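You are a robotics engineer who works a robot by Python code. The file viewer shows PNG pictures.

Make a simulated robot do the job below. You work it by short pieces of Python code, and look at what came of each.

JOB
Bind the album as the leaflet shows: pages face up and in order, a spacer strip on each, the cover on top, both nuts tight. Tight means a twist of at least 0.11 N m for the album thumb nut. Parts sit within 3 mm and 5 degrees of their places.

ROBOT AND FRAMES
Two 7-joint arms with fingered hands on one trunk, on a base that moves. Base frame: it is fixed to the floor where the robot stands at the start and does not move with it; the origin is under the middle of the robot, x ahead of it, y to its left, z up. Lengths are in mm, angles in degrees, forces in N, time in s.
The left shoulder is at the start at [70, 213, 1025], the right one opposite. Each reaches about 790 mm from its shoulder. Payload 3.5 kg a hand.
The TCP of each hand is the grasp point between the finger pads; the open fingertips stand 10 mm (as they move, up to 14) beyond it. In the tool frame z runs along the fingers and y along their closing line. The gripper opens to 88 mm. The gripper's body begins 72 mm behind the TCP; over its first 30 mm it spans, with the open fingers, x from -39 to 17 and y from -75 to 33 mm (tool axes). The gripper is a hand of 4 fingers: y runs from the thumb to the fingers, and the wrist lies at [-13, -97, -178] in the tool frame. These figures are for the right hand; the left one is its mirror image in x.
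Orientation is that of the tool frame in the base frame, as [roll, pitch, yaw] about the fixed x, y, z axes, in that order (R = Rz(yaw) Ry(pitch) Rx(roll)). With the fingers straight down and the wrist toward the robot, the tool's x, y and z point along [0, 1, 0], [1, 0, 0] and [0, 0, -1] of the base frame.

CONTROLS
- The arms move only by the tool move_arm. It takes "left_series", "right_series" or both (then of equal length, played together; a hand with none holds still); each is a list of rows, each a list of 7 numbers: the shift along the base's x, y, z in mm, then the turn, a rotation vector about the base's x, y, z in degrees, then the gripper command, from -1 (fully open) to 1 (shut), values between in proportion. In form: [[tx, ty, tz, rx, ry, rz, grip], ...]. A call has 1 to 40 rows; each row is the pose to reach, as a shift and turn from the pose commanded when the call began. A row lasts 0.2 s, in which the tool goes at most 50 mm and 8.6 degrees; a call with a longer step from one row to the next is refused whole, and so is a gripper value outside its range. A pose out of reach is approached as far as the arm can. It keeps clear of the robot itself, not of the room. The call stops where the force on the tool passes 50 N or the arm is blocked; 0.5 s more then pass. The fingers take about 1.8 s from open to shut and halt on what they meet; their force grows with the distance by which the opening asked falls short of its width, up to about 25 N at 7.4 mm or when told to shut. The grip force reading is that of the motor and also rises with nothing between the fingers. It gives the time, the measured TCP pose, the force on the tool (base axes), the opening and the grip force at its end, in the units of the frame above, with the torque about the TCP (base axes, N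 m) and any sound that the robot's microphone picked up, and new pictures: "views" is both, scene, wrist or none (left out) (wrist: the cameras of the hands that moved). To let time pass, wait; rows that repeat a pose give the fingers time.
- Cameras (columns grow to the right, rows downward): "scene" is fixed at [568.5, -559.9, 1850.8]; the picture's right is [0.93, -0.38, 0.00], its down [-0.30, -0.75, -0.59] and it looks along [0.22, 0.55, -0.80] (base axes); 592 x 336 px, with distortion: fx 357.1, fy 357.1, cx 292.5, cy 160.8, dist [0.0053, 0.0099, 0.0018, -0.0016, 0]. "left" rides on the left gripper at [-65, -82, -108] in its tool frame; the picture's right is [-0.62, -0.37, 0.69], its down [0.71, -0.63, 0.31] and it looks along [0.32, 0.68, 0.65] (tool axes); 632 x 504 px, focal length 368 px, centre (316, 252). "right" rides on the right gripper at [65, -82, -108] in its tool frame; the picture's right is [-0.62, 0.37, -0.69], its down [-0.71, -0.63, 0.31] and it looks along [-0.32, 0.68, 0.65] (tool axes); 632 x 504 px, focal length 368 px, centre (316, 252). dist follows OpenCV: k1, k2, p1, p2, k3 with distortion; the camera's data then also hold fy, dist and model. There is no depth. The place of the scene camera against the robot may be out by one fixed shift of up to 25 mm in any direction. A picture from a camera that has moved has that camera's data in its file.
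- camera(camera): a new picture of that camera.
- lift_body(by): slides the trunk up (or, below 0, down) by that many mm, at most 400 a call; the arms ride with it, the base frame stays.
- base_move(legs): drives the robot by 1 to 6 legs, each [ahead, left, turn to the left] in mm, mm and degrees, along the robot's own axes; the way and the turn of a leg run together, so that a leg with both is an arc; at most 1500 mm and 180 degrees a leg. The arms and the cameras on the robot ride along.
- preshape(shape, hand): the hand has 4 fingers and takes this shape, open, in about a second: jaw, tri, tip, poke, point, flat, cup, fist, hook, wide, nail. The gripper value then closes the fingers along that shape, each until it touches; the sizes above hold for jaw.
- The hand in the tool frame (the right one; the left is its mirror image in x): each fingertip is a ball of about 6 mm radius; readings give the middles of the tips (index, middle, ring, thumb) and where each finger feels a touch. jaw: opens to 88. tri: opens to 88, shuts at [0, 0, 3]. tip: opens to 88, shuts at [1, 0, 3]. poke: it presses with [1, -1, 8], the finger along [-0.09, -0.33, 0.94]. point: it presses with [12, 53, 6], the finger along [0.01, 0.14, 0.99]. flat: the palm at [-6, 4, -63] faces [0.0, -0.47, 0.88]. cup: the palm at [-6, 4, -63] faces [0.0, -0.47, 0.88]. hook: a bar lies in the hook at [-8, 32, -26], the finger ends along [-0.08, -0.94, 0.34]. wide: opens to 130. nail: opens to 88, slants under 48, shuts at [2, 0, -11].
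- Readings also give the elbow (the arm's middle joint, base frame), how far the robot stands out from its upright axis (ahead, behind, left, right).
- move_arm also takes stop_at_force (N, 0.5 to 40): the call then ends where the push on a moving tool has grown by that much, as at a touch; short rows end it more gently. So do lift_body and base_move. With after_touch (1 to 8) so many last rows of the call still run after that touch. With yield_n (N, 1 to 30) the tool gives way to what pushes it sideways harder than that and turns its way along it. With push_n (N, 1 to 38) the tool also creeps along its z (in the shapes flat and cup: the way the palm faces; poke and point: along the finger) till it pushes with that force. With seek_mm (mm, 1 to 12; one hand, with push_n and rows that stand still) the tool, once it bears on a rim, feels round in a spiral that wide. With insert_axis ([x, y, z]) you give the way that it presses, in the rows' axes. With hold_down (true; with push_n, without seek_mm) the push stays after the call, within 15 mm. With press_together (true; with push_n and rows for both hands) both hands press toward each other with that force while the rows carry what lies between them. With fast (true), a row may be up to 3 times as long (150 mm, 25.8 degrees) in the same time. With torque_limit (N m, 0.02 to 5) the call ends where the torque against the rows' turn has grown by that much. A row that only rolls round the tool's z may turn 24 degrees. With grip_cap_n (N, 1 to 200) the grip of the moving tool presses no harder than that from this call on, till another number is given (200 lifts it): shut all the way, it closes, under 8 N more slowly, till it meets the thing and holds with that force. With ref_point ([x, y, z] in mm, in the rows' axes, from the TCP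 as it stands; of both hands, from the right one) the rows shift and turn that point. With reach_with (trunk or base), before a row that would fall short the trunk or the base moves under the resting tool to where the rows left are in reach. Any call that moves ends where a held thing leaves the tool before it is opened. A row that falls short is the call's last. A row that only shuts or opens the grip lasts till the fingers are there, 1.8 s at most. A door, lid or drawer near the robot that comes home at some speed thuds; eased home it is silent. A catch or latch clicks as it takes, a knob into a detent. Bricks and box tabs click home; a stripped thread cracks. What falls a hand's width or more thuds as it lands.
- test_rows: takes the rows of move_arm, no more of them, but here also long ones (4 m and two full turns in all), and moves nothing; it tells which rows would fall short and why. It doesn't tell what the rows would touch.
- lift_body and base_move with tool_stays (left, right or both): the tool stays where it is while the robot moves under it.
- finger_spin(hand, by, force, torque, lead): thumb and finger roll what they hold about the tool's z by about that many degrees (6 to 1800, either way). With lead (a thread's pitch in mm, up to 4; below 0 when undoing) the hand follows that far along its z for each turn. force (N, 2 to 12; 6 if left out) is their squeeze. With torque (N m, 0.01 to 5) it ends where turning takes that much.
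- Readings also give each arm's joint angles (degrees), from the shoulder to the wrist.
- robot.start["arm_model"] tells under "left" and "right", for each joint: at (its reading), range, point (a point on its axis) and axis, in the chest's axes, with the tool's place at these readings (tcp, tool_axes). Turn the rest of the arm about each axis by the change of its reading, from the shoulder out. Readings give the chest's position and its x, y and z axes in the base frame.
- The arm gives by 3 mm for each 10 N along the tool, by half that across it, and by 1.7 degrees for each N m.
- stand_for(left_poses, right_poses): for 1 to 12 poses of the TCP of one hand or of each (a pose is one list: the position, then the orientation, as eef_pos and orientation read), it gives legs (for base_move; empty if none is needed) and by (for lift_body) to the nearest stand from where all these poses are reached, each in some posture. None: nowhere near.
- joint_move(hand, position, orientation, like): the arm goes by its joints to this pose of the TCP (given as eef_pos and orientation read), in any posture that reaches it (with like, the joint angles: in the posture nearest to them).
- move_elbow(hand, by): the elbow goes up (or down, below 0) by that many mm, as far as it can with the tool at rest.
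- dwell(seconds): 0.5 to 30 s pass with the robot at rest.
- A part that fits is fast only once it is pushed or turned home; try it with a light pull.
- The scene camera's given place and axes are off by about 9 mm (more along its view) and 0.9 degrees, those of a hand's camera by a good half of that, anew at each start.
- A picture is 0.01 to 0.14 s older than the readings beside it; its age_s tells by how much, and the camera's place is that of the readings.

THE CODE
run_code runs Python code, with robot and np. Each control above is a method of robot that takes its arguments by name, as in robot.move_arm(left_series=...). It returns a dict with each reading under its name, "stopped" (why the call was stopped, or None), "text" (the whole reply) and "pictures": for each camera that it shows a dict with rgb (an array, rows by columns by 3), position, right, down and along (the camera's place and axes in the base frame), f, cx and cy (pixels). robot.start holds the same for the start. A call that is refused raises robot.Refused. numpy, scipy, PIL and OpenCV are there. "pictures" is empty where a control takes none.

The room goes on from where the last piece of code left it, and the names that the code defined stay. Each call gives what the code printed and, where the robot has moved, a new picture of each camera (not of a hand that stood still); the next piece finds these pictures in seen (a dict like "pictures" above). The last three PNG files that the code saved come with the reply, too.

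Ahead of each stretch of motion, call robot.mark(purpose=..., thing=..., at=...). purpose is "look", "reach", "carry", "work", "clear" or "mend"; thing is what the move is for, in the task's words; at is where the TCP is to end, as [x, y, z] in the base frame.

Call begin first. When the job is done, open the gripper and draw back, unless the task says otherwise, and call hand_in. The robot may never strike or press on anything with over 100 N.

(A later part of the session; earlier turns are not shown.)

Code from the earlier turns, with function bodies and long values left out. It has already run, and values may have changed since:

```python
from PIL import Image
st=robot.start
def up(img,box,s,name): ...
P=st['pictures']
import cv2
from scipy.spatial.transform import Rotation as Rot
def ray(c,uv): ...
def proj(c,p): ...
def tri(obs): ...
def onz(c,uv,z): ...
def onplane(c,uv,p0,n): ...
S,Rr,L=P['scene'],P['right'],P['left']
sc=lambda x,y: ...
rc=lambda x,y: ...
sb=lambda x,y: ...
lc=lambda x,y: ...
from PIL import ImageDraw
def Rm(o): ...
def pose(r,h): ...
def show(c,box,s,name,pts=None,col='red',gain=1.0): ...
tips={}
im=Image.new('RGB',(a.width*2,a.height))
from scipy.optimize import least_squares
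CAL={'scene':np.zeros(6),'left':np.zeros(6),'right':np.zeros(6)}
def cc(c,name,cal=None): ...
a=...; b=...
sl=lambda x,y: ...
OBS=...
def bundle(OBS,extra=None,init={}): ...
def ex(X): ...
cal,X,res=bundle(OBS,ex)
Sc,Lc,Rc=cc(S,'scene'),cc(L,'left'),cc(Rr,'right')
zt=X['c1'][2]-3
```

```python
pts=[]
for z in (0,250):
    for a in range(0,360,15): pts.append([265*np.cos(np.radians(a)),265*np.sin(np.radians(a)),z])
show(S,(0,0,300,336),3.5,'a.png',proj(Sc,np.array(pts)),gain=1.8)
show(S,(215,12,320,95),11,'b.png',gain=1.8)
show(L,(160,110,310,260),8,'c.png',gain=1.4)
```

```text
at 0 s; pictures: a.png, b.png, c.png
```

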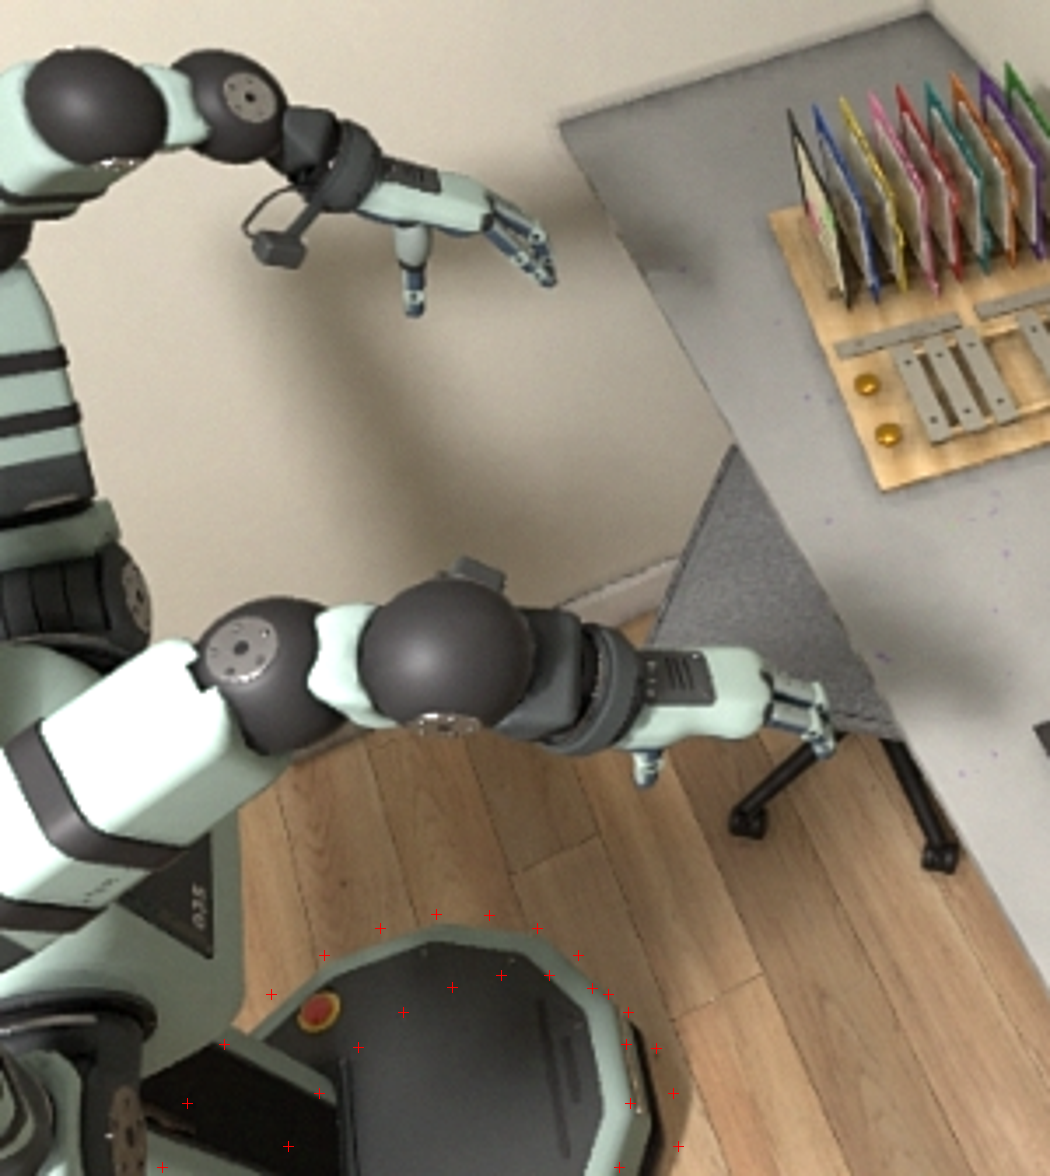

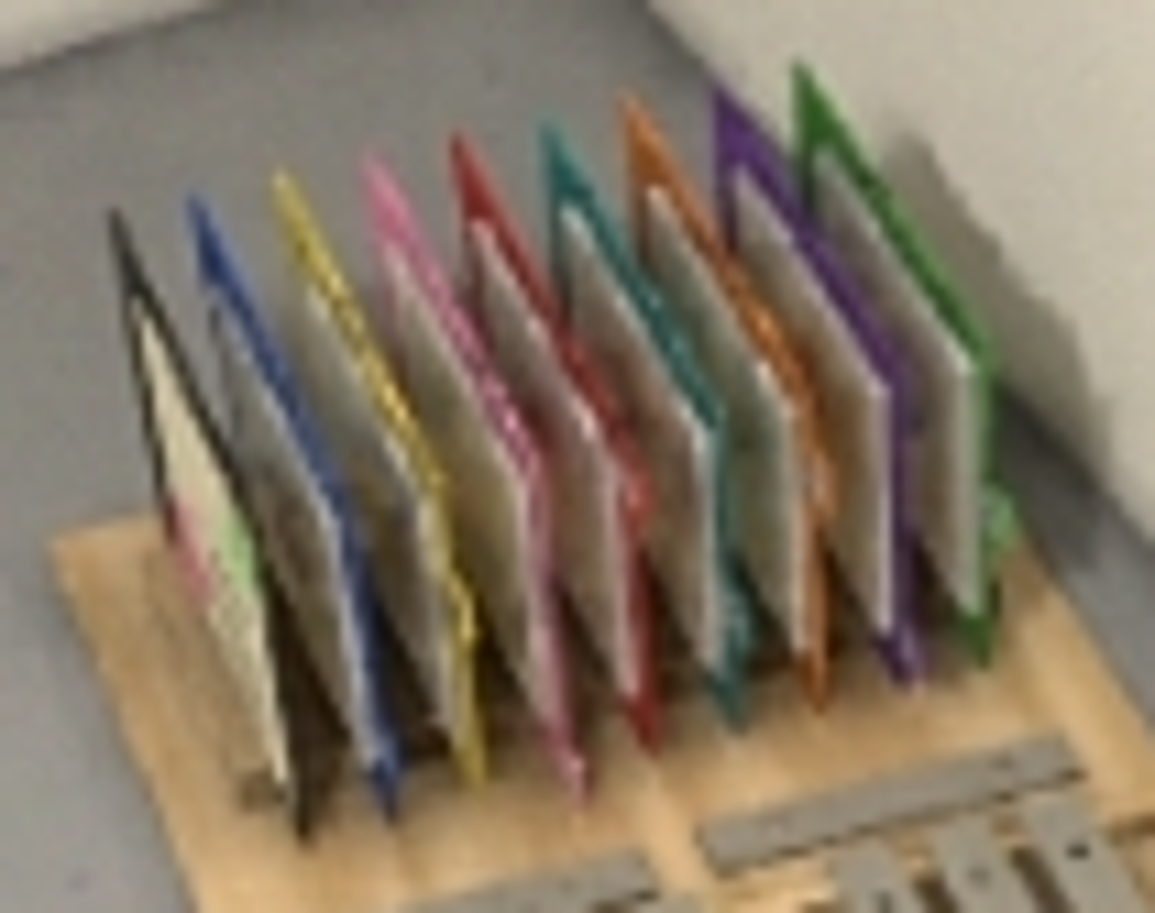

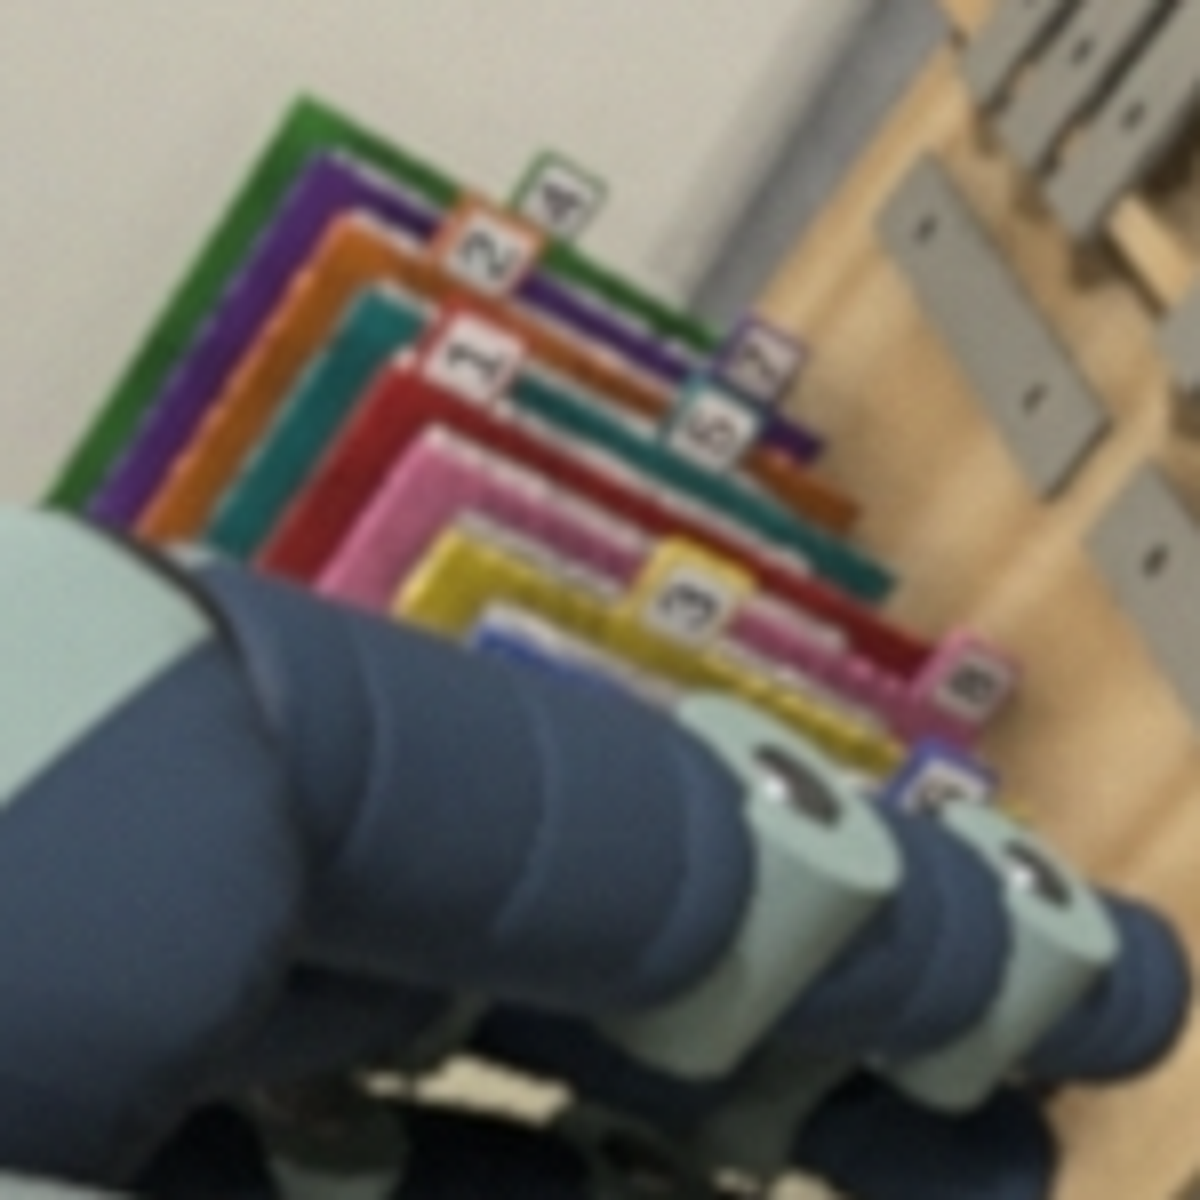

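```python
sr=lambda x,y:(215+x/11,12+y/11); lr=lambda x,y:(160+x/8,110+y/8)
for n,a,b in [('green',(990,345),(302,92)),('purple',(898,368),(322,150)),('orange',(810,380),(348,212)),('teal',(720,405),(375,285)),('red',(628,425),(398,360)),('pink',(535,455),(435,430)),('yellow',(437,475),(457,528)),('blue',(340,500),(485,622))]:
    print(n,tri([(Sc,sr(*a)),(Lc,lr(*b))]))
for n,a in [('cover',(112,205)),('blue',(192,195)),('yellow',(280,168)),('pink',(370,150)),('red',(456,130)),('teal',(547,117)),('orange',(625,90)),('purple',(718,85)),('green',(800,60))]:
    print(n,onz(Sc,sr(*a),1078))
print('bottoms',[onz(Sc,sr(*a),950) for a in [(303,842),(392,822),(478,788),(582,805),(650,755),(735,732),(820,713),(908,688),(985,668)]])
print('tray far-left',onz(Sc,sr(48,543),946))
print('wall/floor',[onz(Sc,(x/3.5,y/3.5),0) for x,y in [(560,640),(670,597),(370,738),(300,765)]])
AM=st['arm_model']
def fk(h,q,full=False):
    m=AM[h];R=np.eye(3);t=np.zeros(3);pts=[];axs=[]
    for i in range(7):
        a=np.array(m['axis'][i]);a=a/np.linalg.norm(a);p=np.array(m['point'][i])
        pts.append(R@p+t);axs.append(R@a)
        Ri=Rot.from_rotvec(a*np.radians(q[i]-m['at'][i])).as_matrix()
        t=R@(p-Ri@p)+t;R=R@Ri
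    T=R@np.array(m['tcp'])+t;Rt=R@np.array(m['tool_axes']).T
    return (T,Rt,np.array(pts),np.array(axs)) if full else (T,Rt)
def ik(h,p,R,q0,it=80,margin=3,pull=0.0):
    rg=np.array(AM[h]['range']);q=np.array(q0,float);mid=rg.mean(1)
    for k in range(it):
        T,Rt,pts,axs=fk(h,q,True)
        e=np.r_[p-T,200*Rot.from_matrix(R@Rt.T).as_rotvec()]
        if np.linalg.norm(e)<0.3 and (pull==0 or k>25): break
        J=np.vstack([np.cross(axs,T-pts).T,200*axs.T])
        W=np.ones(7)
        for _ in range(2):
            Jw=J*W
            Ji=Jw.T@np.linalg.inv(Jw@Jw.T+100*np.eye(6))
            dq=np.degrees(Ji@e)*W
            if pull: dq+=W*((np.eye(7)-Ji@Jw)@(-pull*((q-mid)/(rg[:,1]-mid))**3))
            hit=((q+dq<rg[:,0]+margin)&(dq<0)&(q<rg[:,0]+margin+.1))|((q+dq>rg[:,1]-margin)&(dq>0)&(q>rg[:,1]-margin-.1))
            if not hit.any():break
            W[hit]=0
        s=np.abs(dq).max()
        if s>15:dq*=15/s
        q=np.clip(q+dq,rg[:,0]+margin,rg[:,1]-margin)
    T,Rt=fk(h,q)
    return q,np.linalg.norm(np.r_[p-T,200*Rot.from_matrix(R@Rt.T).as_rotvec()])
def Ryz(y,z):
    y=np.array(y,float);z=np.array(z,float);z/=np.linalg.norm(z);y-=z*(y@z);y/=np.linalg.norm(y)
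    return np.array([np.cross(y,z),y,z]).T
def RZ(a): return Rot.from_euler('z',a,degrees=True).as_matrix()
def RX(a): return Rot.from_euler('x',a,degrees=True).as_matrix()
def RY(a): return Rot.from_euler('y',a,degrees=True).as_matrix()
def eul(R): return list(Rot.from_matrix(R).as_euler('xyz',degrees=True))
RrackB=Ryz([1,0,0],[0,-1,0]);RalbB=RZ(4)@Ryz([0,0,-1],[0,-1,0])
RrackA=Ryz([1,0,0],[0,1,0]);RalbA=RZ(4)@Ryz([0,0,-1],[0,1,0])
Rdown=Ryz([1,0,0],[0,0,-1])
pp=lambda p,R:list(map(float,p))+eul(R)
print('B',robot.stand_for(left_poses=[pp([1000,540,1013],RrackB),pp([750,540,1013],RrackB),pp([815,-130,1000],RalbB)])['text'])
print('A',robot.stand_for(right_poses=[pp([1000,395,1030],RrackA),pp([750,395,1030],RrackA),pp([825,-280,1000],RalbA)])['text'])
```

```text
green (array([ 994.08,  384.57, 1077.18]), [0.8, 0.8])
purple (array([ 962.65,  384.17, 1077.91]), [0.6, 0.6])
orange (array([ 933.76,  385.09, 1078.75]), [2.4, 2.4])
teal (array([ 904.1 ,  385.84, 1077.66]), [2.1, 2.1])
red (array([ 874.2 ,  386.66, 1078.15]), [2.2, 2.2])
pink (array([ 843.02,  384.05, 1078.24]), [2.0, 2.0])
yellow (array([ 812.34,  386.4 , 1078.54]), [1.6, 1.6])
blue (array([ 781.5 ,  386.28, 1079.31]), [1.0, 1.0])
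cover [ 759.16  559.39 1078.  ]
blue [ 784.72  554.86 1078.  ]
yellow [ 815.6   558.25 1078.  ]
pink [ 845.97  556.65 1078.  ]
red [ 875.75  556.6  1078.  ]
teal [ 906.04  552.18 1078.  ]
orange [ 935.29  556.86 1078.  ]
purple [ 965.08  547.84 1078.  ]
green [ 995.79  550.93 1078.  ]
bottoms [array([754.56, 388.5 , 950.  ]), array([784.48, 386.54, 950.  ]), array([815.91, 391.32, 950.  ]), array([845.03, 370.64, 950.  ]), array([874.21, 384.9 , 950.  ]), array([904.52, 384.77, 950.  ]), array([934.41, 382.79, 950.  ]), array([966.63, 383.2 , 950.  ]), array([994.75, 382.69, 950.  ])]
tray far-left [717.92 571.31 946.  ]
wall/floor [array([246.95, 807.07,   0.  ]), array([443.25, 824.08,   0.  ]), array([-74.03, 733.56,   0.  ]), array([-182.66,  725.49,    0.  ])]
code7:52: UserWarning: Gimbal lock detected. Setting third angle to zero since it is not possible to uniquely determine all angles.
  print('B',robot.stand_for(left_poses=[pp([1000,540,1013],RrackB),pp([750,540,1013],RrackB),pp([815,-130,1000],RalbB)])['text'])
B legs: None
by: None
code7:53: UserWarning: Gimbal lock detected. Setting third angle to zero since it is not possible to uniquely determine all angles.
  print('A',robot.stand_for(right_poses=[pp([1000,395,1030],RrackA),pp([750,395,1030],RrackA),pp([825,-280,1000],RalbA)])['text'])
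A legs: [[450.0, 0.0, 0.0], [0.0, 0.0, 30.0]]
by: 100.0
at 0 s; pictures: scene
```

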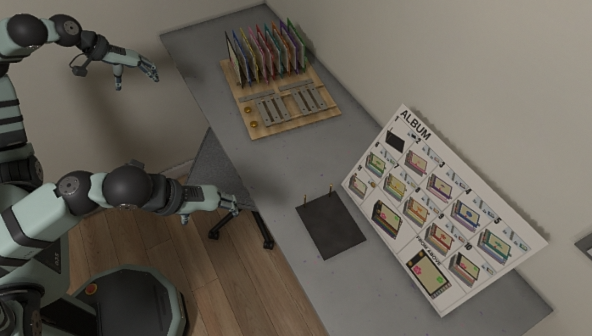

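```python
import warnings;warnings.filterwarnings('ignore')
rng=np.random.default_rng(0)
def tochest(stand,p,R):
    bx,by,hd,lz=stand;Q=RZ(hd)
    return Q.T@(np.array(p,float)-[bx,by,1025+lz]),Q.T@R
def marg(h,q):
    rg=np.array(AM[h]['range']);return np.minimum(q-rg[:,0],rg[:,1]-q).min()
def path_ik(h,stand,keys,q0,n=6):
    q=np.array(q0,float);out=[]
    T,Rt=fk(h,q)
    for p,R in keys:
        p,R=tochest(stand,p,R);rv=Rot.from_matrix(R@Rt.T).as_rotvec();worst=0
        for s in np.linspace(0,1,n+1)[1:]:
            q,e=ik(h,T+(p-T)*s,Rot.from_rotvec(rv*s).as_matrix()@Rt,q,it=30,pull=3.0);worst=max(worst,e)
        T,Rt=p,R
        el=RZ(stand[2])@fk(h,q,True)[2][3]+[stand[0],stand[1],1025+stand[3]]
        out.append((q.copy(),e,marg(h,q),el))
    return out
RrA=RX(-10)@RrackA; RaA=RZ(4)@RY(90)@RrA
Lstrip=Ryz([1,0,0],[0,0,-1]);Lalb=RZ(4)@Ryz([0,-1,0],[0,0,-1])
KR=[([844,340,1060],RrA),([994,398,1035],RrA),([994,398,1190],RrA),([845,-280,1030],RaA),([754,398,1035],RrA),([845,-280,990],RX(-10)@RaA)]
KL=[([783,240,963],Lstrip),([815,-132,1030],Lalb),([815,-132,950],Lalb),([982,240,963],Lstrip)]
for stand in [(380,0,15,200),(380,0,25,200),(380,0,5,200),(380,0,15,120),(420,0,15,200),(340,0,15,200),(380,-50,15,200),(380,0,15,250)]:
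    a=path_ik('right',stand,KR,AM['right']['at']);b=path_ik('left',stand,KL,AM['left']['at'])
    print(stand,'R',[(round(o[1]),round(o[2]),round(o[3][2])) for o in a],'L',[(round(o[1]),round(o[2]),round(o[3][2])) for o in b])
```

```text
(380, 0, 15, 200) R [(0, 24, 1213), (5, 3, 1131), (0, 12, 1241), (0, 10, 1260), (0, 11, 1169), (0, 7, 1243)] L [(0, 17, 1325), (0, 7, 1315), (0, 5, 1264), (0, 37, 1277)]
(380, 0, 25, 200) R [(0, 35, 1231), (0, 25, 1166), (0, 31, 1268), (0, 9, 1288), (0, 23, 1135), (0, 3, 1240)] L [(0, 26, 1324), (29, 3, 1271), (34, 3, 1197), (0, 21, 1253)]
(380, 0, 5, 200) R [(0, 13, 1194), (53, 3, 1137), (35, 3, 1223), (0, 32, 1276), (0, 3, 1114), (0, 24, 1264)] L [(0, 8, 1315), (0, 21, 1325), (0, 19, 1275), (0, 46, 1292)]
(380, 0, 15, 120) R [(0, 27, 1194), (0, 10, 1118), (0, 10, 1212), (0, 12, 1240), (0, 10, 1185), (0, 9, 1224)] L [(0, 14, 1293), (0, 9, 1281), (0, 7, 1239), (0, 37, 1249)]
(420, 0, 15, 200) R [(0, 21, 1229), (0, 11, 1150), (0, 17, 1254), (0, 3, 1242), (0, 7, 1174), (0, 3, 1227)] L [(0, 8, 1328), (0, 11, 1322), (0, 9, 1267), (0, 44, 1290)]
(340, 0, 15, 200) R [(0, 26, 1205), (30, 3, 1140), (8, 3, 1223), (0, 24, 1272), (0, 13, 1169), (0, 19, 1262)] L [(0, 26, 1322), (1, 3, 1290), (5, 3, 1226), (0, 30, 1256)]
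(380, -50, 15, 200) R [(0, 15, 1206), (43, 3, 1136), (22, 3, 1215), (0, 14, 1239), (0, 3, 1140), (0, 14, 1235)] L [(0, 19, 1305), (0, 16, 1323), (0, 14, 1274), (0, 42, 1278)]
(380, 0, 15, 250) R [(0, 22, 1222), (55, 8, 1155), (0, 12, 1255), (0, 21, 1289), (0, 10, 1157), (0, 21, 1281)] L [(0, 21, 1338), (0, 6, 1332), (0, 3, 1277), (0, 37, 1291)]
at 0 s; pictures: none, as the robot has not moved
```

```python
def best_ik(h,stand,p,R,n=14):
    rg=np.array(AM[h]['range']);pc,Rc_=tochest(stand,p,R);best=None
    for i in range(n):
        q0=AM[h]['at'] if i==0 else rg[:,0]+rng.random(7)*(rg[:,1]-rg[:,0])
        q,e=ik(h,pc,Rc_,q0,it=70,pull=3.0)
        el=RZ(stand[2])@fk(h,q,True)[2][3]+[stand[0],stand[1],1025+stand[3]]
        if e<1 and el[2]>1060:
            m=marg(h,q)
            if best is None or m>best[0]:best=(m,q,el)
    return best
for stand in [(390,10,18,160)]:
    for h,K in (('right',KR),('left',KL)):
        for o in path_ik(h,stand,K,AM[h]['at']): print(h,o[0].round(),round(o[1]),round(o[2]),o[3].round())
res=[]
for bx,by in [(370,30),(390,10),(390,35),(410,20),(350,55)]:
  for hd in (12,16,20):
    for lz in (110,170):
        stand=(bx,by,hd,lz)
        a=path_ik('right',stand,KR,AM['right']['at'],n=4);b=path_ik('left',stand,KL,AM['left']['at'],n=4)
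        print(stand,round(np.hypot(464-bx,340-by)),[round(o[2]-o[1]) for o in a],[round(o[2]-o[1]) for o in b])
```

```text
right [ 98.   7.  59. 101. -12.  56.  11.] 0 30 [ 805.  -92. 1213.]
right [84. -5. 66. 49. -9. 20.  9.] 0 18 [ 779.  -34. 1145.]
right [103.  -1.  74.  57.   9.  19.  18.] 0 22 [ 784.  -49. 1243.]
right [ 29.  98. 144.  85.  81. -60.   0.] 21 3 [ 620. -450. 1216.]
right [ 86.  -6.  65.  96. -18.  67.  -3.] 0 17 [ 777.  -27. 1153.]
right [ 29.  96. 144.  88.  81. -48.   4.] 18 3 [ 625. -449. 1207.]
left [123.  31.  53. 129.  48.  24. -17.] 0 15 [ 567.  429. 1317.]
left [116. -20.  71.  71.  27. -33. -78.] 0 3 [ 660.  190. 1296.]
left [ 98. -20.  78.  67.  42. -20. -96.] 0 3 [ 681.  194. 1216.]
left [107.  11.  59.  72.  43.   2. -42.] 0 34 [ 651.  350. 1260.]
(370, 30, 12, 110) 324 [29, 11, 11, 21, 13, 16] [14, 6, 5, 37]
(370, 30, 12, 170) 324 [27, 6, 13, 20, 13, 14] [15, 5, 3, 37]
(370, 30, 16, 110) 324 [33, 19, 19, 18, 16, 14] [17, -5, -6, 31]
(370, 30, 16, 170) 324 [31, 16, 21, 16, 16, 11] [18, -5, -13, 32]
(370, 30, 20, 110) 324 [37, 26, 27, -34, 24, -30] [21, -26, -25, 24]
(370, 30, 20, 170) 324 [36, 24, 28, -26, 24, -21] [22, -25, -31, 25]
(390, 10, 12, 110) 338 [24, 8, 8, 15, 7, 11] [9, 12, 10, 39]
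(390, 10, 12, 170) 338 [22, 4, 10, 12, 8, 8] [10, 11, 9, 42]
(390, 10, 16, 110) 338 [29, 16, 17, 9, 11, -29] [13, 7, 5, 36]
(390, 10, 16, 170) 338 [26, 13, 18, 8, 10, 6] [14, 6, 4, 37]
(390, 10, 20, 110) 338 [33, 23, 24, -20, 19, -16] [16, -2, -3, 31]
(390, 10, 20, 170) 338 [30, 21, 25, -11, 19, -7] [17, -3, -6, 32]
(390, 35, 12, 110) 314 [29, 15, 16, 17, 11, 14] [9, 7, 6, 38]
(390, 35, 12, 170) 314 [27, 12, 17, 16, 12, 12] [10, 6, 4, 40]
(390, 35, 16, 110) 314 [33, 22, 23, 14, 16, -34] [12, -1, -2, 34]
(390, 35, 16, 170) 314 [31, 20, 24, 13, 15, -25] [14, -1, -4, 35]
(390, 35, 20, 110) 314 [33, 29, 30, 6, 22, -20] [16, -21, -26, 28]
(390, 35, 20, 170) 314 [35, 26, 31, -18, 23, -12] [17, -21, -25, 28]
(410, 20, 12, 110) 325 [25, 14, 14, 13, 8, -34] [4, 12, 10, 37]
(410, 20, 12, 170) 325 [22, 11, 15, 10, 7, 7] [5, 11, 9, 41]
(410, 20, 16, 110) 325 [29, 20, 21, -25, 14, -22] [8, 7, 5, 38]
(410, 20, 16, 170) 325 [26, 18, 22, -16, 16, -12] [9, 6, 4, 39]
(410, 20, 20, 110) 325 [33, 26, 28, 7, 16, 6] [11, 0, -3, 33]
(410, 20, 20, 170) 325 [29, 24, 29, -4, 19, 5] [12, -2, -5, 34]
(350, 55, 12, 110) 307 [34, 15, 15, 15, 19, 22] [19, -14, -17, 31]
(350, 55, 12, 170) 307 [32, 10, 16, 20, 19, 21] [20, -16, -18, 32]
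(350, 55, 16, 110) 307 [39, 23, 23, 14, 22, 19] [22, -32, -34, 24]
(350, 55, 16, 170) 307 [37, 19, 24, 20, 22, 18] [23, -37, -34, 25]
(350, 55, 20, 110) 307 [35, 30, 30, 13, 27, -44] [26, -51, -54, 16]
(350, 55, 20, 170) 307 [39, 27, 31, 19, 26, -37] [27, -57, -54, 17]
at 0 s; pictures: none, as the robot has not moved
```

```python
def brief(r,hs=('left','right')):
    print('t',r['time'],'stopped',r['stopped'])
    for h in hs: print(h,r[h+'_eef_pos'],r[h+'_orientation'],'F',r[h+'_wrist_force'],'T',r[h+'_ft_torque'],'w',r[h+'_gripper_width'],r[h+'_finger_force'],'q',r[h+'_joint angles'])
robot.mark(purpose='reach',thing='album pages',at=[936,-58,1330])
r=robot.lift_body(by=150);brief(r)
r=robot.base_move(legs=[[381,-22,12]]);print(r['text'])
last=r
```

```text
t 2.4 stopped None
left [447.8, 276.1, 1320.6] [-180.0, 0.2, 90.0] F [0.0, -0.5, 0.0] T [-0.03, 0.0, 0.0] w 87.4 0.1 q [169.8, 35.8, 51.3, 84.8, 83.2, -34.2, -50.7]
right [529.5, -186.1, 1327.9] [-179.8, 0.1, 90.1] F [0.6, -0.3, -0.3] T [-0.02, 0.02, 0.01] w 87.6 0.1 q [169.7, 6.7, 18.5, 76.6, 31.9, -54.2, -18.6]
time: 5.7
left_eef_pos: [774.4, 373.2, 1321.6]
left_orientation: [-179.7, 0.0, 101.0]
left_wrist_force: [-0.5, 0.1, -0.1]
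left_ft_torque: [-0.01, 0.01, -0.03]
left_gripper_width: 87.4
left_finger_force: 0.1
left_shape: jaw
left_fingertips: [[-4.9, 49.3, 1.7], [8.4, 49.8, 2.9], [23.2, 50.3, 0.3], [0.4, -50.2, 0.4]]
left_joint angles: [169.8, 35.8, 51.3, 84.8, 83.2, -34.2, -50.7]
left_elbow: [445.5, 397.3, 1420.6]
right_eef_pos: [943.6, -68.4, 1328.4]
right_orientation: [-179.7, 0.2, 101.1]
right_wrist_force: [0.0, -0.6, 0.4]
right_ft_torque: [-0.02, -0.02, 0.02]
right_gripper_width: 87.6
right_finger_force: 0.0
right_shape: jaw
right_fingertips: [[5.6, 48.3, 1.5], [-9.3, 49.9, 2.9], [-23.3, 50.0, -0.1], [0.1, -49.8, 1.0]]
right_joint angles: [169.7, 6.6, 18.5, 76.5, 31.8, -54.3, -18.7]
right_elbow: [577.7, -190.3, 1455.4]
trunk travel left (down, up): [-737.0, 103.0]
robot x, y, heading: [387.8, 10.6, 10.8]
stands out: [595.0, 265.0, 446.0, 299.0]
chest position: [390.8, 15.9, 1174.3]
chest axes: [[0.9817, 0.1905, -0.0032], [-0.1905, 0.9817, -0.0006], [0.003, 0.0012, 1.0]]
at 6 s; pictures: scene, right, left
```

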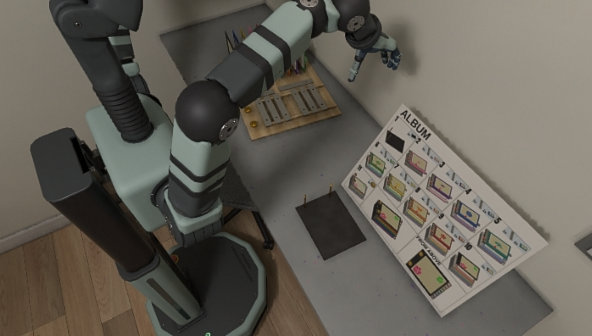

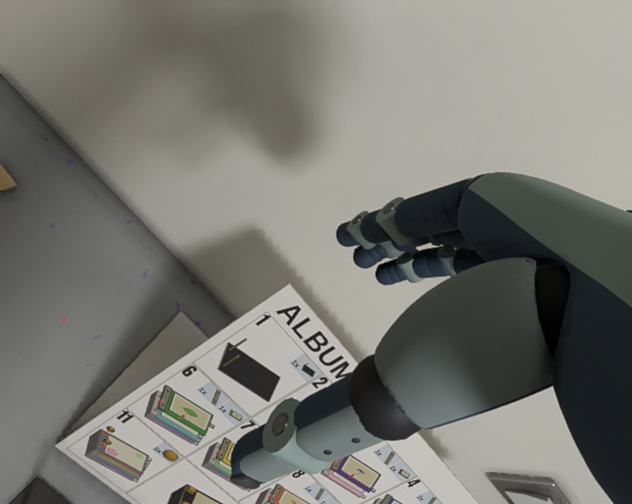

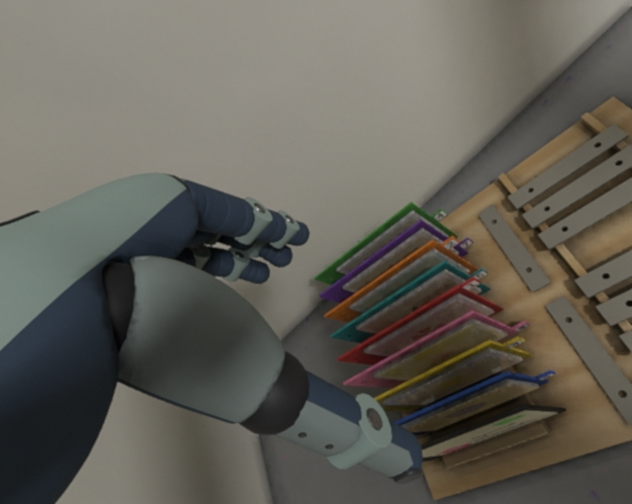

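```python
L1,R1,S1=seen['left'],seen['right'],seen['scene']
Xa=np.array(list(X.values()))
show(L1,(300,180,580,504),4.4,'a.png',proj(cc(L1,'left'),Xa),gain=1.5)
show(L1,(460,80,632,440),4,'b.png',proj(cc(L1,'left'),Xa),gain=1.5)
show(R1,(0,270,420,504),3.5,'c.png',proj(cc(R1,'right'),Xa),gain=1.1)
```

```text
at 6 s; pictures: a.png, b.png, c.png
```

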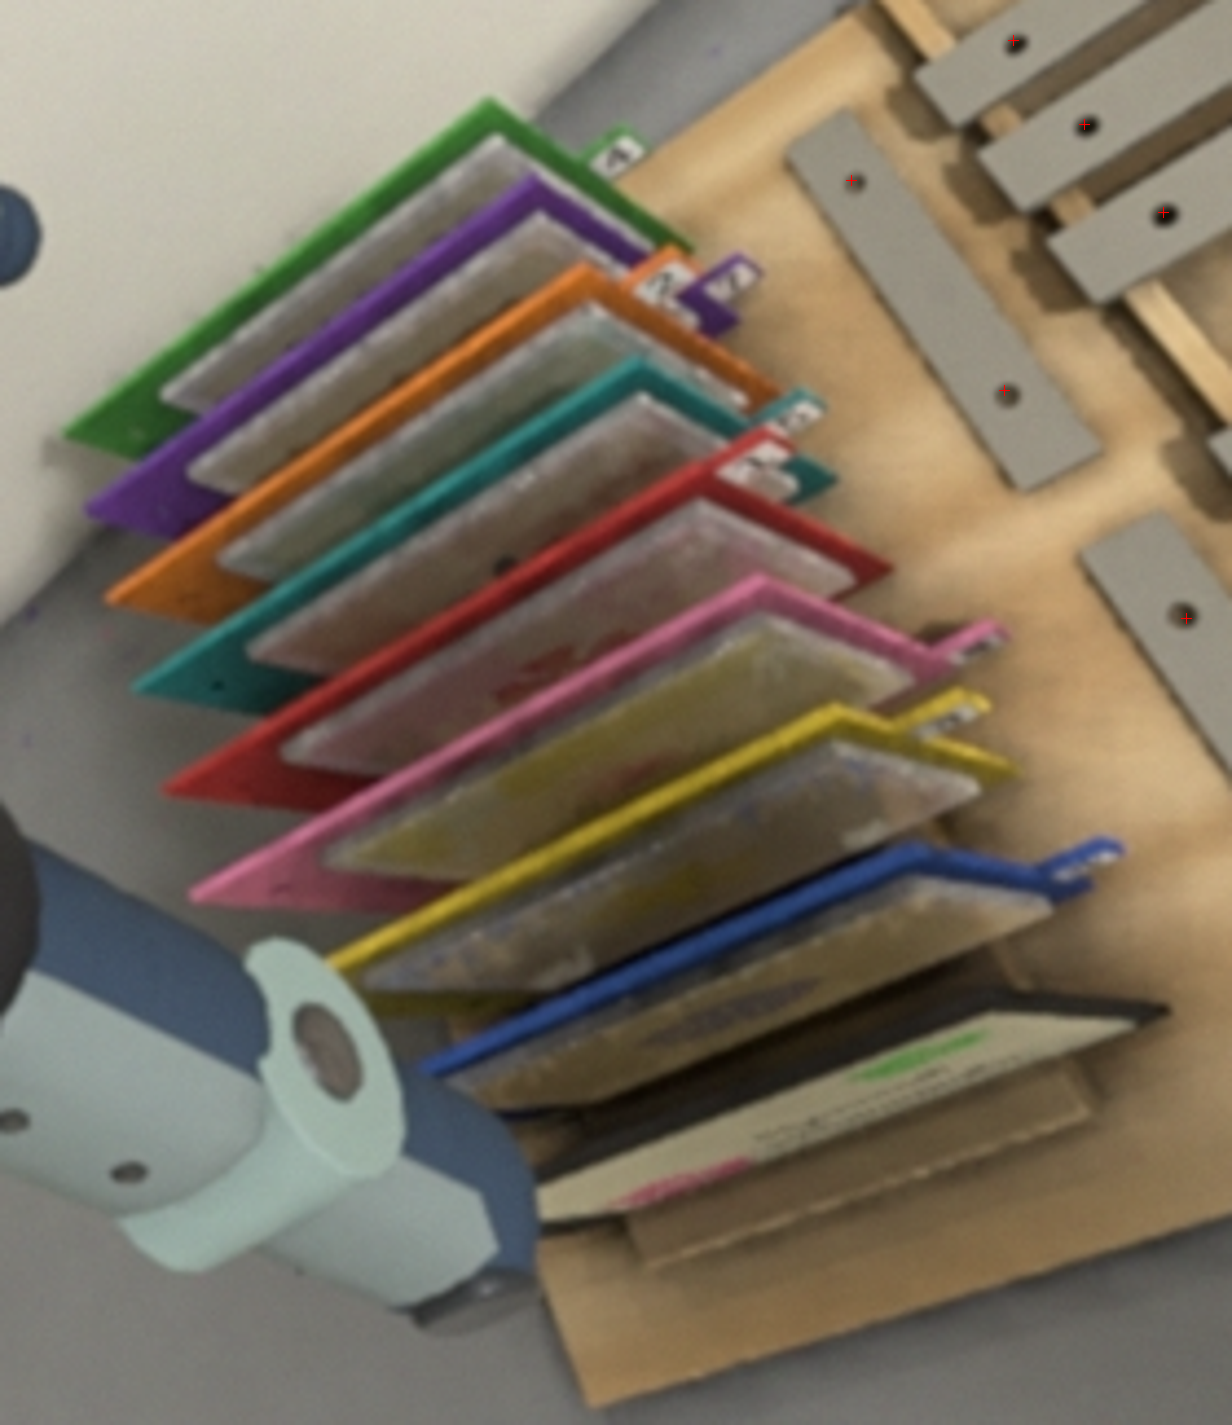

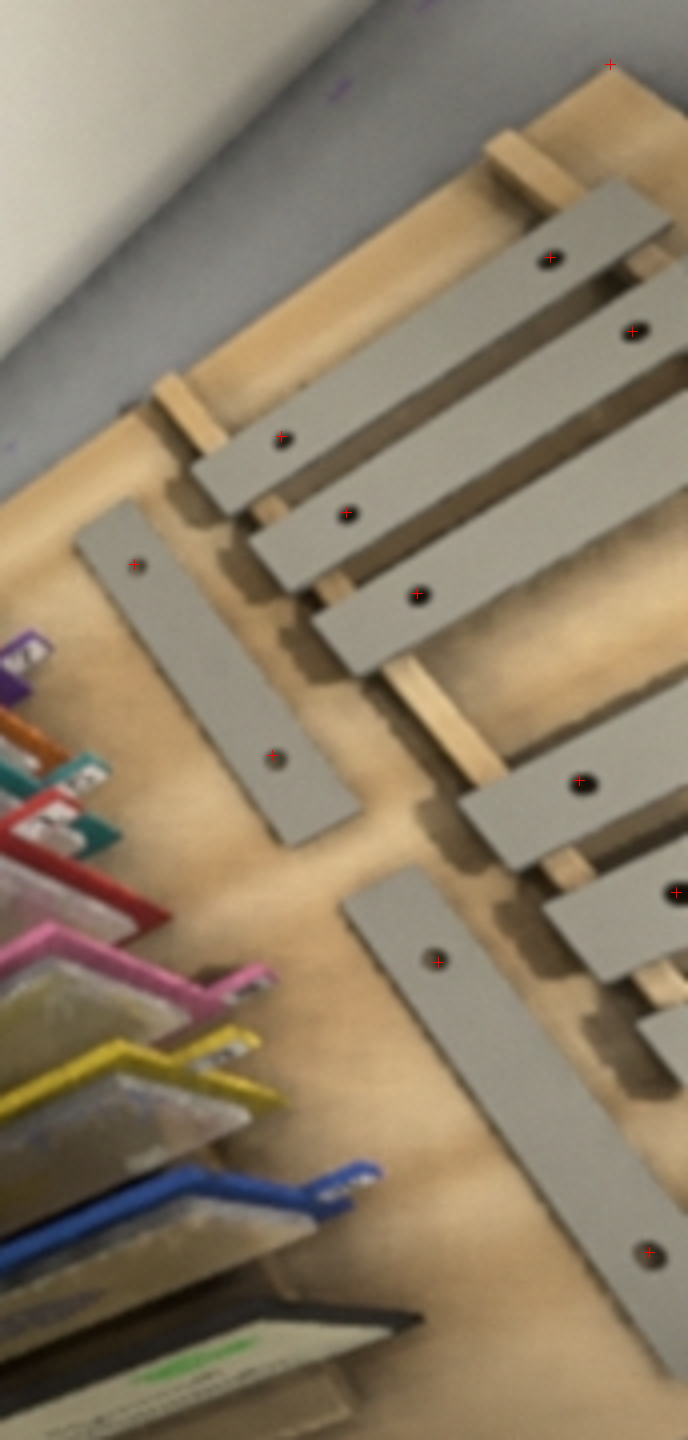

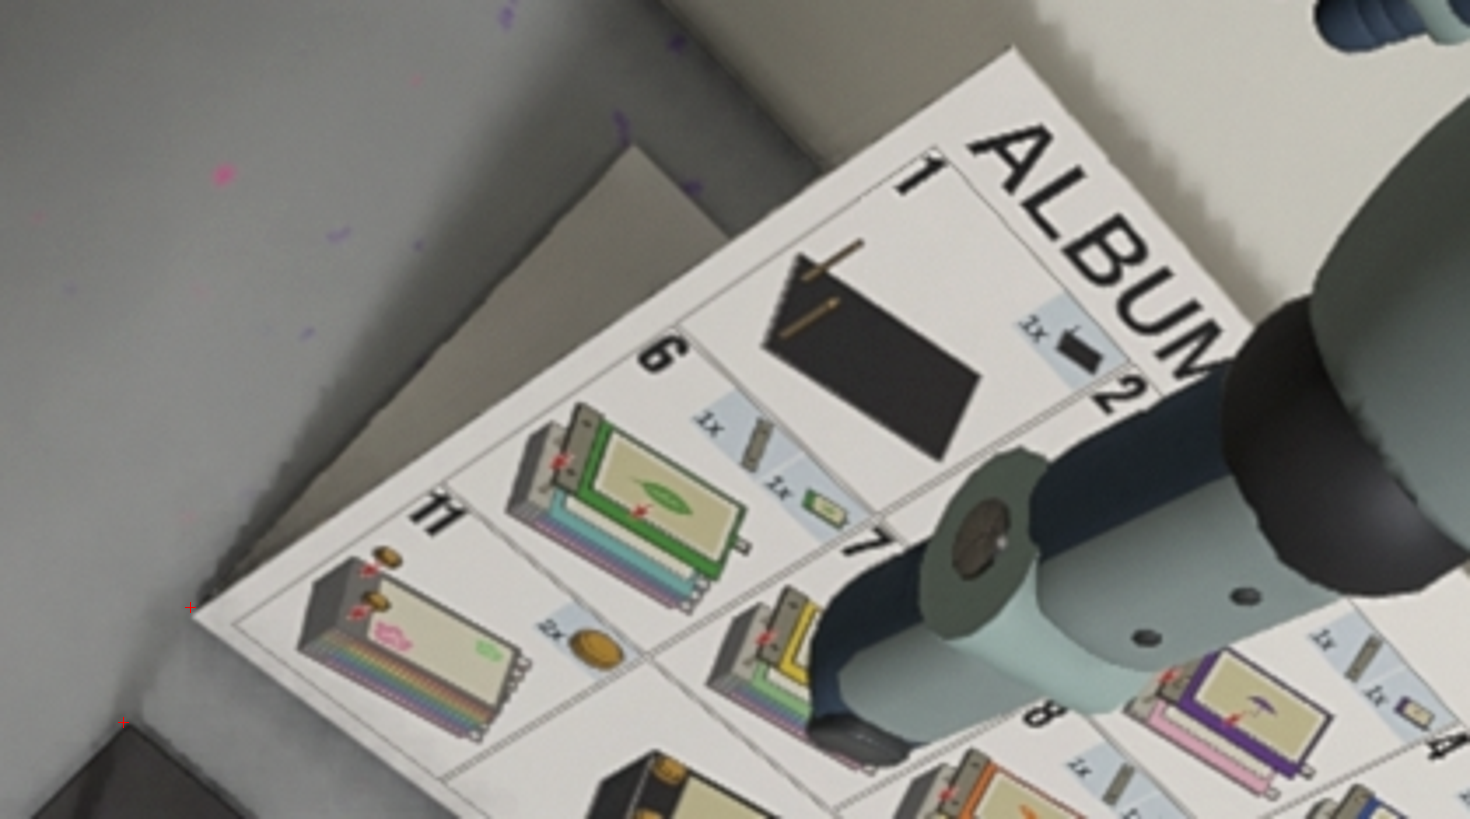

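```python
a1=lambda x,y:(300+x/4.4,180+y/4.4); b1=lambda x,y:(460+x/4,80+y/4); c1=lambda x,y:(x/3.5,270+y/3.5)
def blob(c,uv,rad=5,dark=True):
    g=c['rgb'].astype(float).mean(2);u,v=uv
    for _ in range(4):
        x0,y0=int(u-rad-1),int(v-rad-1)
        x0=max(x0,0);y0=max(y0,0)
        p=g[y0:y0+2*int(rad)+4,x0:x0+2*int(rad)+4]
        yy,xx=np.mgrid[:p.shape[0],:p.shape[1]];xx=xx+x0+.5;yy=yy+y0+.5
        rr=np.hypot(xx-u,yy-v);bg=np.median(p[(rr>rad-1)&(rr<rad+1)])
        w=(bg-p) if dark else (p-bg)
        w=np.clip(w-0.25*w[rr<rad].max(),0,None)*(rr<rad)
        u,v=(w*xx).sum()/w.sum(),(w*yy).sum()/w.sum()
    return np.array([u,v])
for n,uv in [('h6',(283,439)),('h6b',(551,260)),('h5',(348,514)),('h5b',(635,331)),('h4',(419,595)),('h3',(583,784)),('f2b',(137,566)),('f2',(276,759)),('f1b',(435,959)),('f1',(650,1255))]:
    OBS.append(('left',L1,n,blob(L1,b1(*uv),5),0.3))
OBS+=[('left',L1,'t2',b1(613,66),0.6),('right',R1,'lf_bl',c1(192,615),0.6),('right',R1,'c2',c1(128,722),0.6),('right',R1,'lf_tl',c1(1014,45),0.6),('scene',S,'lf_tl',sl(362,66),0.5)]
# pink speck and purple speck on the table
for n,a,b,c_ in [('green',(302,92),(490,98),(990,345)),('purple',(322,150),(533,175),None),('orange',(348,212),(585,263),None),('teal',(375,285),(640,357),None),('pink',(435,430),(757,577),None),('yellow',(457,528),(835,705),None),('blue',(485,622),(916,845),None)]:
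    OBS+=[('left',L,n+'_tr',lr(*a),0.8),('left',L1,n+'_tr',a1(*b),0.6)]
for n,a,b in [('green',(800,60),(63,435)),('purple',(718,85),(86,514)),('orange',(625,90),(104,602)),('teal',(547,117),(131,689)),('red',(456,130),(162,794)),('pink',(370,150),(188,897))]:
    OBS+=[('scene',S,n+'_tl',sr(*a),0.8),('left',L1,n+'_tl',a1(*b),0.6)]
for i,o in enumerate(OBS):
    if not isinstance(o[2],str) and o[0]!='scene': OBS[i]=o[:4]+(o[4]*2,)
cal,X,res=bundle(OBS,ex);CAL.update(cal)
print(cal,np.sqrt(np.mean(res**2)))
for k,v in X.items(): print(k,v)
L1c=cc(L1,'left')
zs=X['h1'][2]
print('strip6',[onz(L1c,b1(*uv),zs) for uv in [(191,467),(230,515),(672,220),(620,177)]])
print('strip5 end',[onz(L1c,b1(*uv),zs) for uv in [(248,540),(292,592)]])
print('flat2',[onz(L1c,b1(*uv),X['f2'][2]) for uv in [(76,538),(133,497),(362,808),(292,846)]])
print('cover',onz(L1c,a1(990,990),1077),onz(L1c,a1(1172,1010),949))
print('bottoms',[onz(L1c,a1(*uv),949) for uv in [(697,247),(740,322),(838,481),(895,569),(1020,772),(1092,884)]])
```

```text
{'scene': array([ 0.44, 13.14, -0.52, -0.82, -0.34, -0.04]), 'left': array([-1.24,  1.57,  8.5 , -0.08,  0.03, -0.05]), 'right': array([-5.38,  0.75,  7.26, -0.15, -0.22,  0.39])} 0.413389740089226
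blue_tr [ 782.61  384.88 1078.92]
c1 [ 747.22 -125.98  943.77]
c2 [ 876.62 -117.41  943.77]
c3 [ 888.57 -286.35  943.77]
c4 [ 759.84 -295.66  943.75]
f1 [749.04 333.87 953.56]
f1b [828.78 332.1  953.54]
f2 [898.69 333.72 953.55]
f2b [978.58 331.84 953.56]
green_tl [ 994.79  551.61 1077.37]
green_tr [ 991.82  381.95 1078.53]
h1 [781.79 280.2  965.22]
h1b [780.09 200.18 965.24]
h2 [814.4  279.47 965.22]
h2b [813.35 199.64 965.22]
h3 [847.56 278.75 965.27]
h3b [846.82 198.61 965.22]
h4 [913.51 277.53 965.21]
h4b [912.43 198.07 965.25]
h5 [946.41 276.97 965.22]
h5b [944.96 197.08 965.22]
h6 [979.39 276.31 965.18]
h6b [978.01 196.54 965.21]
lf_bl [ 901.42 -105.95  946.28]
lf_tl [1051.76  -85.72 1206.63]
lf_tr [1103.8  -502.97 1208.73]
nut1 [737.64 276.31 956.36]
nut2 [736.31 206.12 956.56]
orange_tl [ 932.57  551.84 1081.54]
orange_tr [ 932.17  382.45 1078.55]
pb1 [ 773.32 -134.79  943.8 ]
pb2 [ 854.21 -129.75  943.81]
pink_tl [ 844.86  554.02 1080.26]
pink_tr [ 843.65  385.   1077.19]
pt1 [ 773.26 -134.62 1012.08]
pt2 [ 854.12 -129.64 1010.65]
purple_tl [ 966.77  553.98 1074.49]
purple_tr [ 962.92  382.53 1078.57]
red_tl [ 872.72  552.14 1080.86]
t1 [711.03 151.94 947.81]
t2 [1030.02  145.86  948.04]
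teal_tl [ 906.56  555.   1076.76]
teal_tr [ 902.75  382.97 1077.55]
yellow_tr [ 812.46  384.73 1078.16]
strip6 [array([990.92, 300.77, 965.22]), array([968.7 , 301.07, 965.22]), array([967.02, 172.17, 965.22]), array([987.36, 171.37, 965.22])]
strip5 end [array([958.06, 301.71, 965.22]), array([935.66, 301.63, 965.22])]
flat2 [array([1001.36,  342.03,  953.55]), array([1001.51,  320.09,  953.55]), array([873.94, 323.57, 953.55]), array([874.27, 344.51, 953.55])]
cover [ 756.04  387.08 1077.  ] [754.47 385.97 949.  ]
bottoms [array([994.79, 381.18, 949.  ]), array([964.1 , 382.73, 949.  ]), array([904.47, 384.08, 949.  ]), array([874.57, 384.13, 949.  ]), array([814.33, 385.58, 949.  ]), array([784.76, 385.68, 949.  ])]
at 6 s; pictures: none, as the robot has not moved
```

```python
from scipy.spatial.transform import Slerp
from scipy.interpolate import PchipInterpolator
def gw(w): return float(np.clip(1-2*w/88,-1,1))
GRIP={'left':-1.0,'right':-1.0}
def plan(h,keys,grip=None,v=42,w=7.5,n=None,start=None,ease=True,gspan=(0,1)):
    """keys: list of (pos,R); smooth path through them; rows relative to the present pose"""
    p0,R0=start if start is not None else pose(last,h)
    ps=[p0]+[np.array(k[0],float) for k in keys];Rs=[R0]+[k[1] for k in keys]
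    d=[max(np.linalg.norm(ps[i+1]-ps[i])/v,np.degrees(Rot.from_matrix(Rs[i+1]@Rs[i].T).magnitude())/w,1e-3) for i in range(len(keys))]
    t=np.r_[0,np.cumsum(d)]
    rv=[Rot.from_matrix(R@R0.T).as_rotvec(degrees=True) for R in Rs]
    if len(keys)>1:
        fp=PchipInterpolator(t,np.array(ps));sl_=Slerp(t,Rot.from_matrix(np.array(Rs)))
    else:
        fp=lambda s:ps[0]+(ps[1]-ps[0])*s/t[1];sl_=Slerp(t,Rot.from_matrix(np.array(Rs)))
    tt=np.linspace(0,t[-1],400);PP=np.array([fp(s) for s in tt]);RR=sl_(tt)
    ds=np.maximum(np.linalg.norm(np.diff(PP,axis=0),axis=1)/v,np.degrees((RR[1:]*RR[:-1].inv()).magnitude())/w)+1e-9
    cum=np.r_[0,np.cumsum(ds)];T=cum[-1]
    if n is None: n=max(1,int(np.ceil(T+(1.5 if ease and T>1 else 0))))
    wts=np.ones(n)
    if ease and n>=4: wts[0]=0.55;wts[-1]=0.3;wts[-2]=0.7
    s=np.interp(np.cumsum(wts)/wts.sum()*T,cum,tt)
    g0=GRIP[h];g1=g0 if grip is None else grip
    rows=[]
    for i,si in enumerate(s):
        si=min(si,t[-1]);a=np.clip(((i+1)/n-gspan[0])/(gspan[1]-gspan[0]),0,1)
        rows.append([float(x) for x in np.r_[fp(si)-p0,(sl_([si])[0]*Rot.from_matrix(R0).inv()).as_rotvec(degrees=True),g0+(g1-g0)*a]])
    return rows
def run(left=None,right=None,**kw):
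    global last
    a={}
    if left and right:
        n=max(len(left),len(right));left=left+[left[-1]]*(n-len(left));right=right+[right[-1]]*(n-len(right))
    if left:a['left_series']=left
    if right:a['right_series']=right
    r=robot.move_arm(**a,**kw);last=r
    if left:GRIP['left']=left[-1][6]
    if right:GRIP['right']=right[-1][6]
    return r
RrA=RZ(-0.6)@RX(-7)@RrackA
rows=plan('right',[([880,130,1170],Rot.from_matrix(RX(-40)@RrackA).as_matrix()),([843,330,1042],RrA)],grip=gw(16))
print(len(rows),robot.test_rows(right_series=rows)['text'])
```

```text
15 every row is in reach
right fingertips at the last pose, as now bent (base frame): [[890.0, 331.0, 1048.0], [890.0, 331.0, 1034.0], [890.0, 326.0, 1021.0], [791.0, 331.0, 1044.0]]
at 6 s; pictures: scene
```

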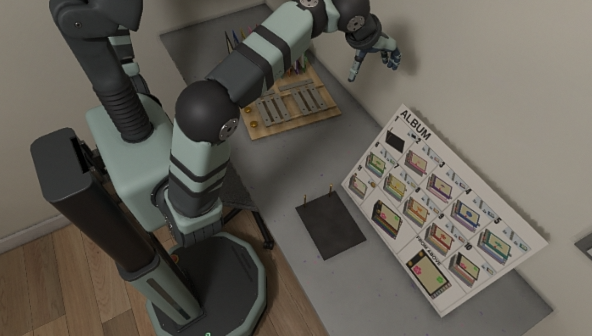

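```python
robot.mark(purpose='reach',thing='pink page 8',at=[843,398,1034])
r=run(right=rows);print(r['text'])
```

```text
time: 9.8
left_eef_pos: [773.1, 372.2, 1319.9]
left_orientation: [-179.8, 0.1, 101.0]
left_wrist_force: [0.0, -0.1, 1.1]
left_ft_torque: [-0.02, 0.0, -0.01]
left_gripper_width: 87.4
left_finger_force: 0.0
left_shape: jaw
left_fingertips: [[-4.9, 49.3, 1.7], [8.4, 49.8, 2.9], [23.2, 50.3, 0.3], [0.4, -50.2, 0.4]]
left_joint angles: [169.9, 35.9, 51.4, 85.0, 83.2, -34.2, -50.5]
left_elbow: [443.3, 400.5, 1418.7]
right_eef_pos: [842.1, 329.3, 1042.2]
right_orientation: [-178.9, -82.9, 88.1]
right_wrist_force: [-0.5, -1.7, 1.4]
right_ft_torque: [-0.02, 0.03, -0.01]
right_gripper_width: 16.2
right_finger_force: 0.1
right_shape: jaw
right_fingertips: [[5.4, 14.1, 3.7], [-8.6, 13.8, 2.1], [-23.3, 13.7, -0.4], [-0.1, -14.5, 3.2]]
right_joint angles: [107.5, -7.2, 46.2, 97.8, -17.3, 57.2, 27.5]
right_elbow: [763.3, -69.4, 1241.7]
right joints allow a turn about the tool's z of: [240.0, -10.0]
trunk travel left (down, up): [-737.0, 103.0]
robot x, y, heading: [387.8, 10.6, 10.8]
stands out: [548.0, 265.0, 448.0, 271.0]
chest position: [389.6, 16.0, 1175.2]
chest axes: [[0.9817, 0.1905, -0.0028], [-0.1905, 0.9817, -0.0013], [0.0025, 0.0018, 1.0]]
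at 10 s; pictures: scene, right
```

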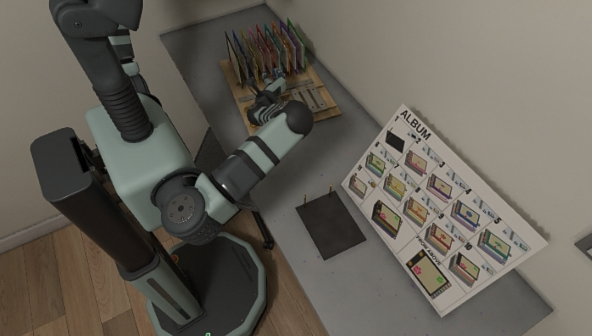

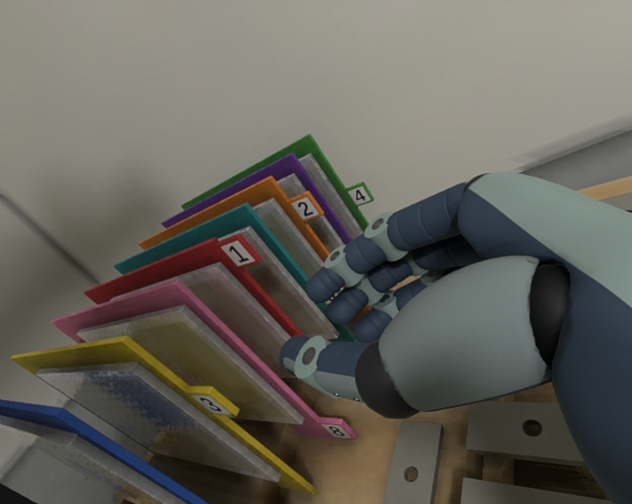

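```python
R2=seen['right'];L2=robot.camera(camera='left')['pictures']['left']
p,R=pose(last,'right');tp=p+np.array(last['right_fingertips'])@R.T
Xa=np.array(list(X.values()))
show(R2,(0,120,460,504),3,'a.png',proj(cc(R2,'right'),np.vstack([Xa[Xa[:,1]>300],tp])),gain=1.6)
show(L2,(400,200,632,460),5,'b.png',proj(cc(L2,'left'),np.vstack([Xa,tp])),gain=1.8)
```

```text
at 10 s; pictures: a.png, b.png
```

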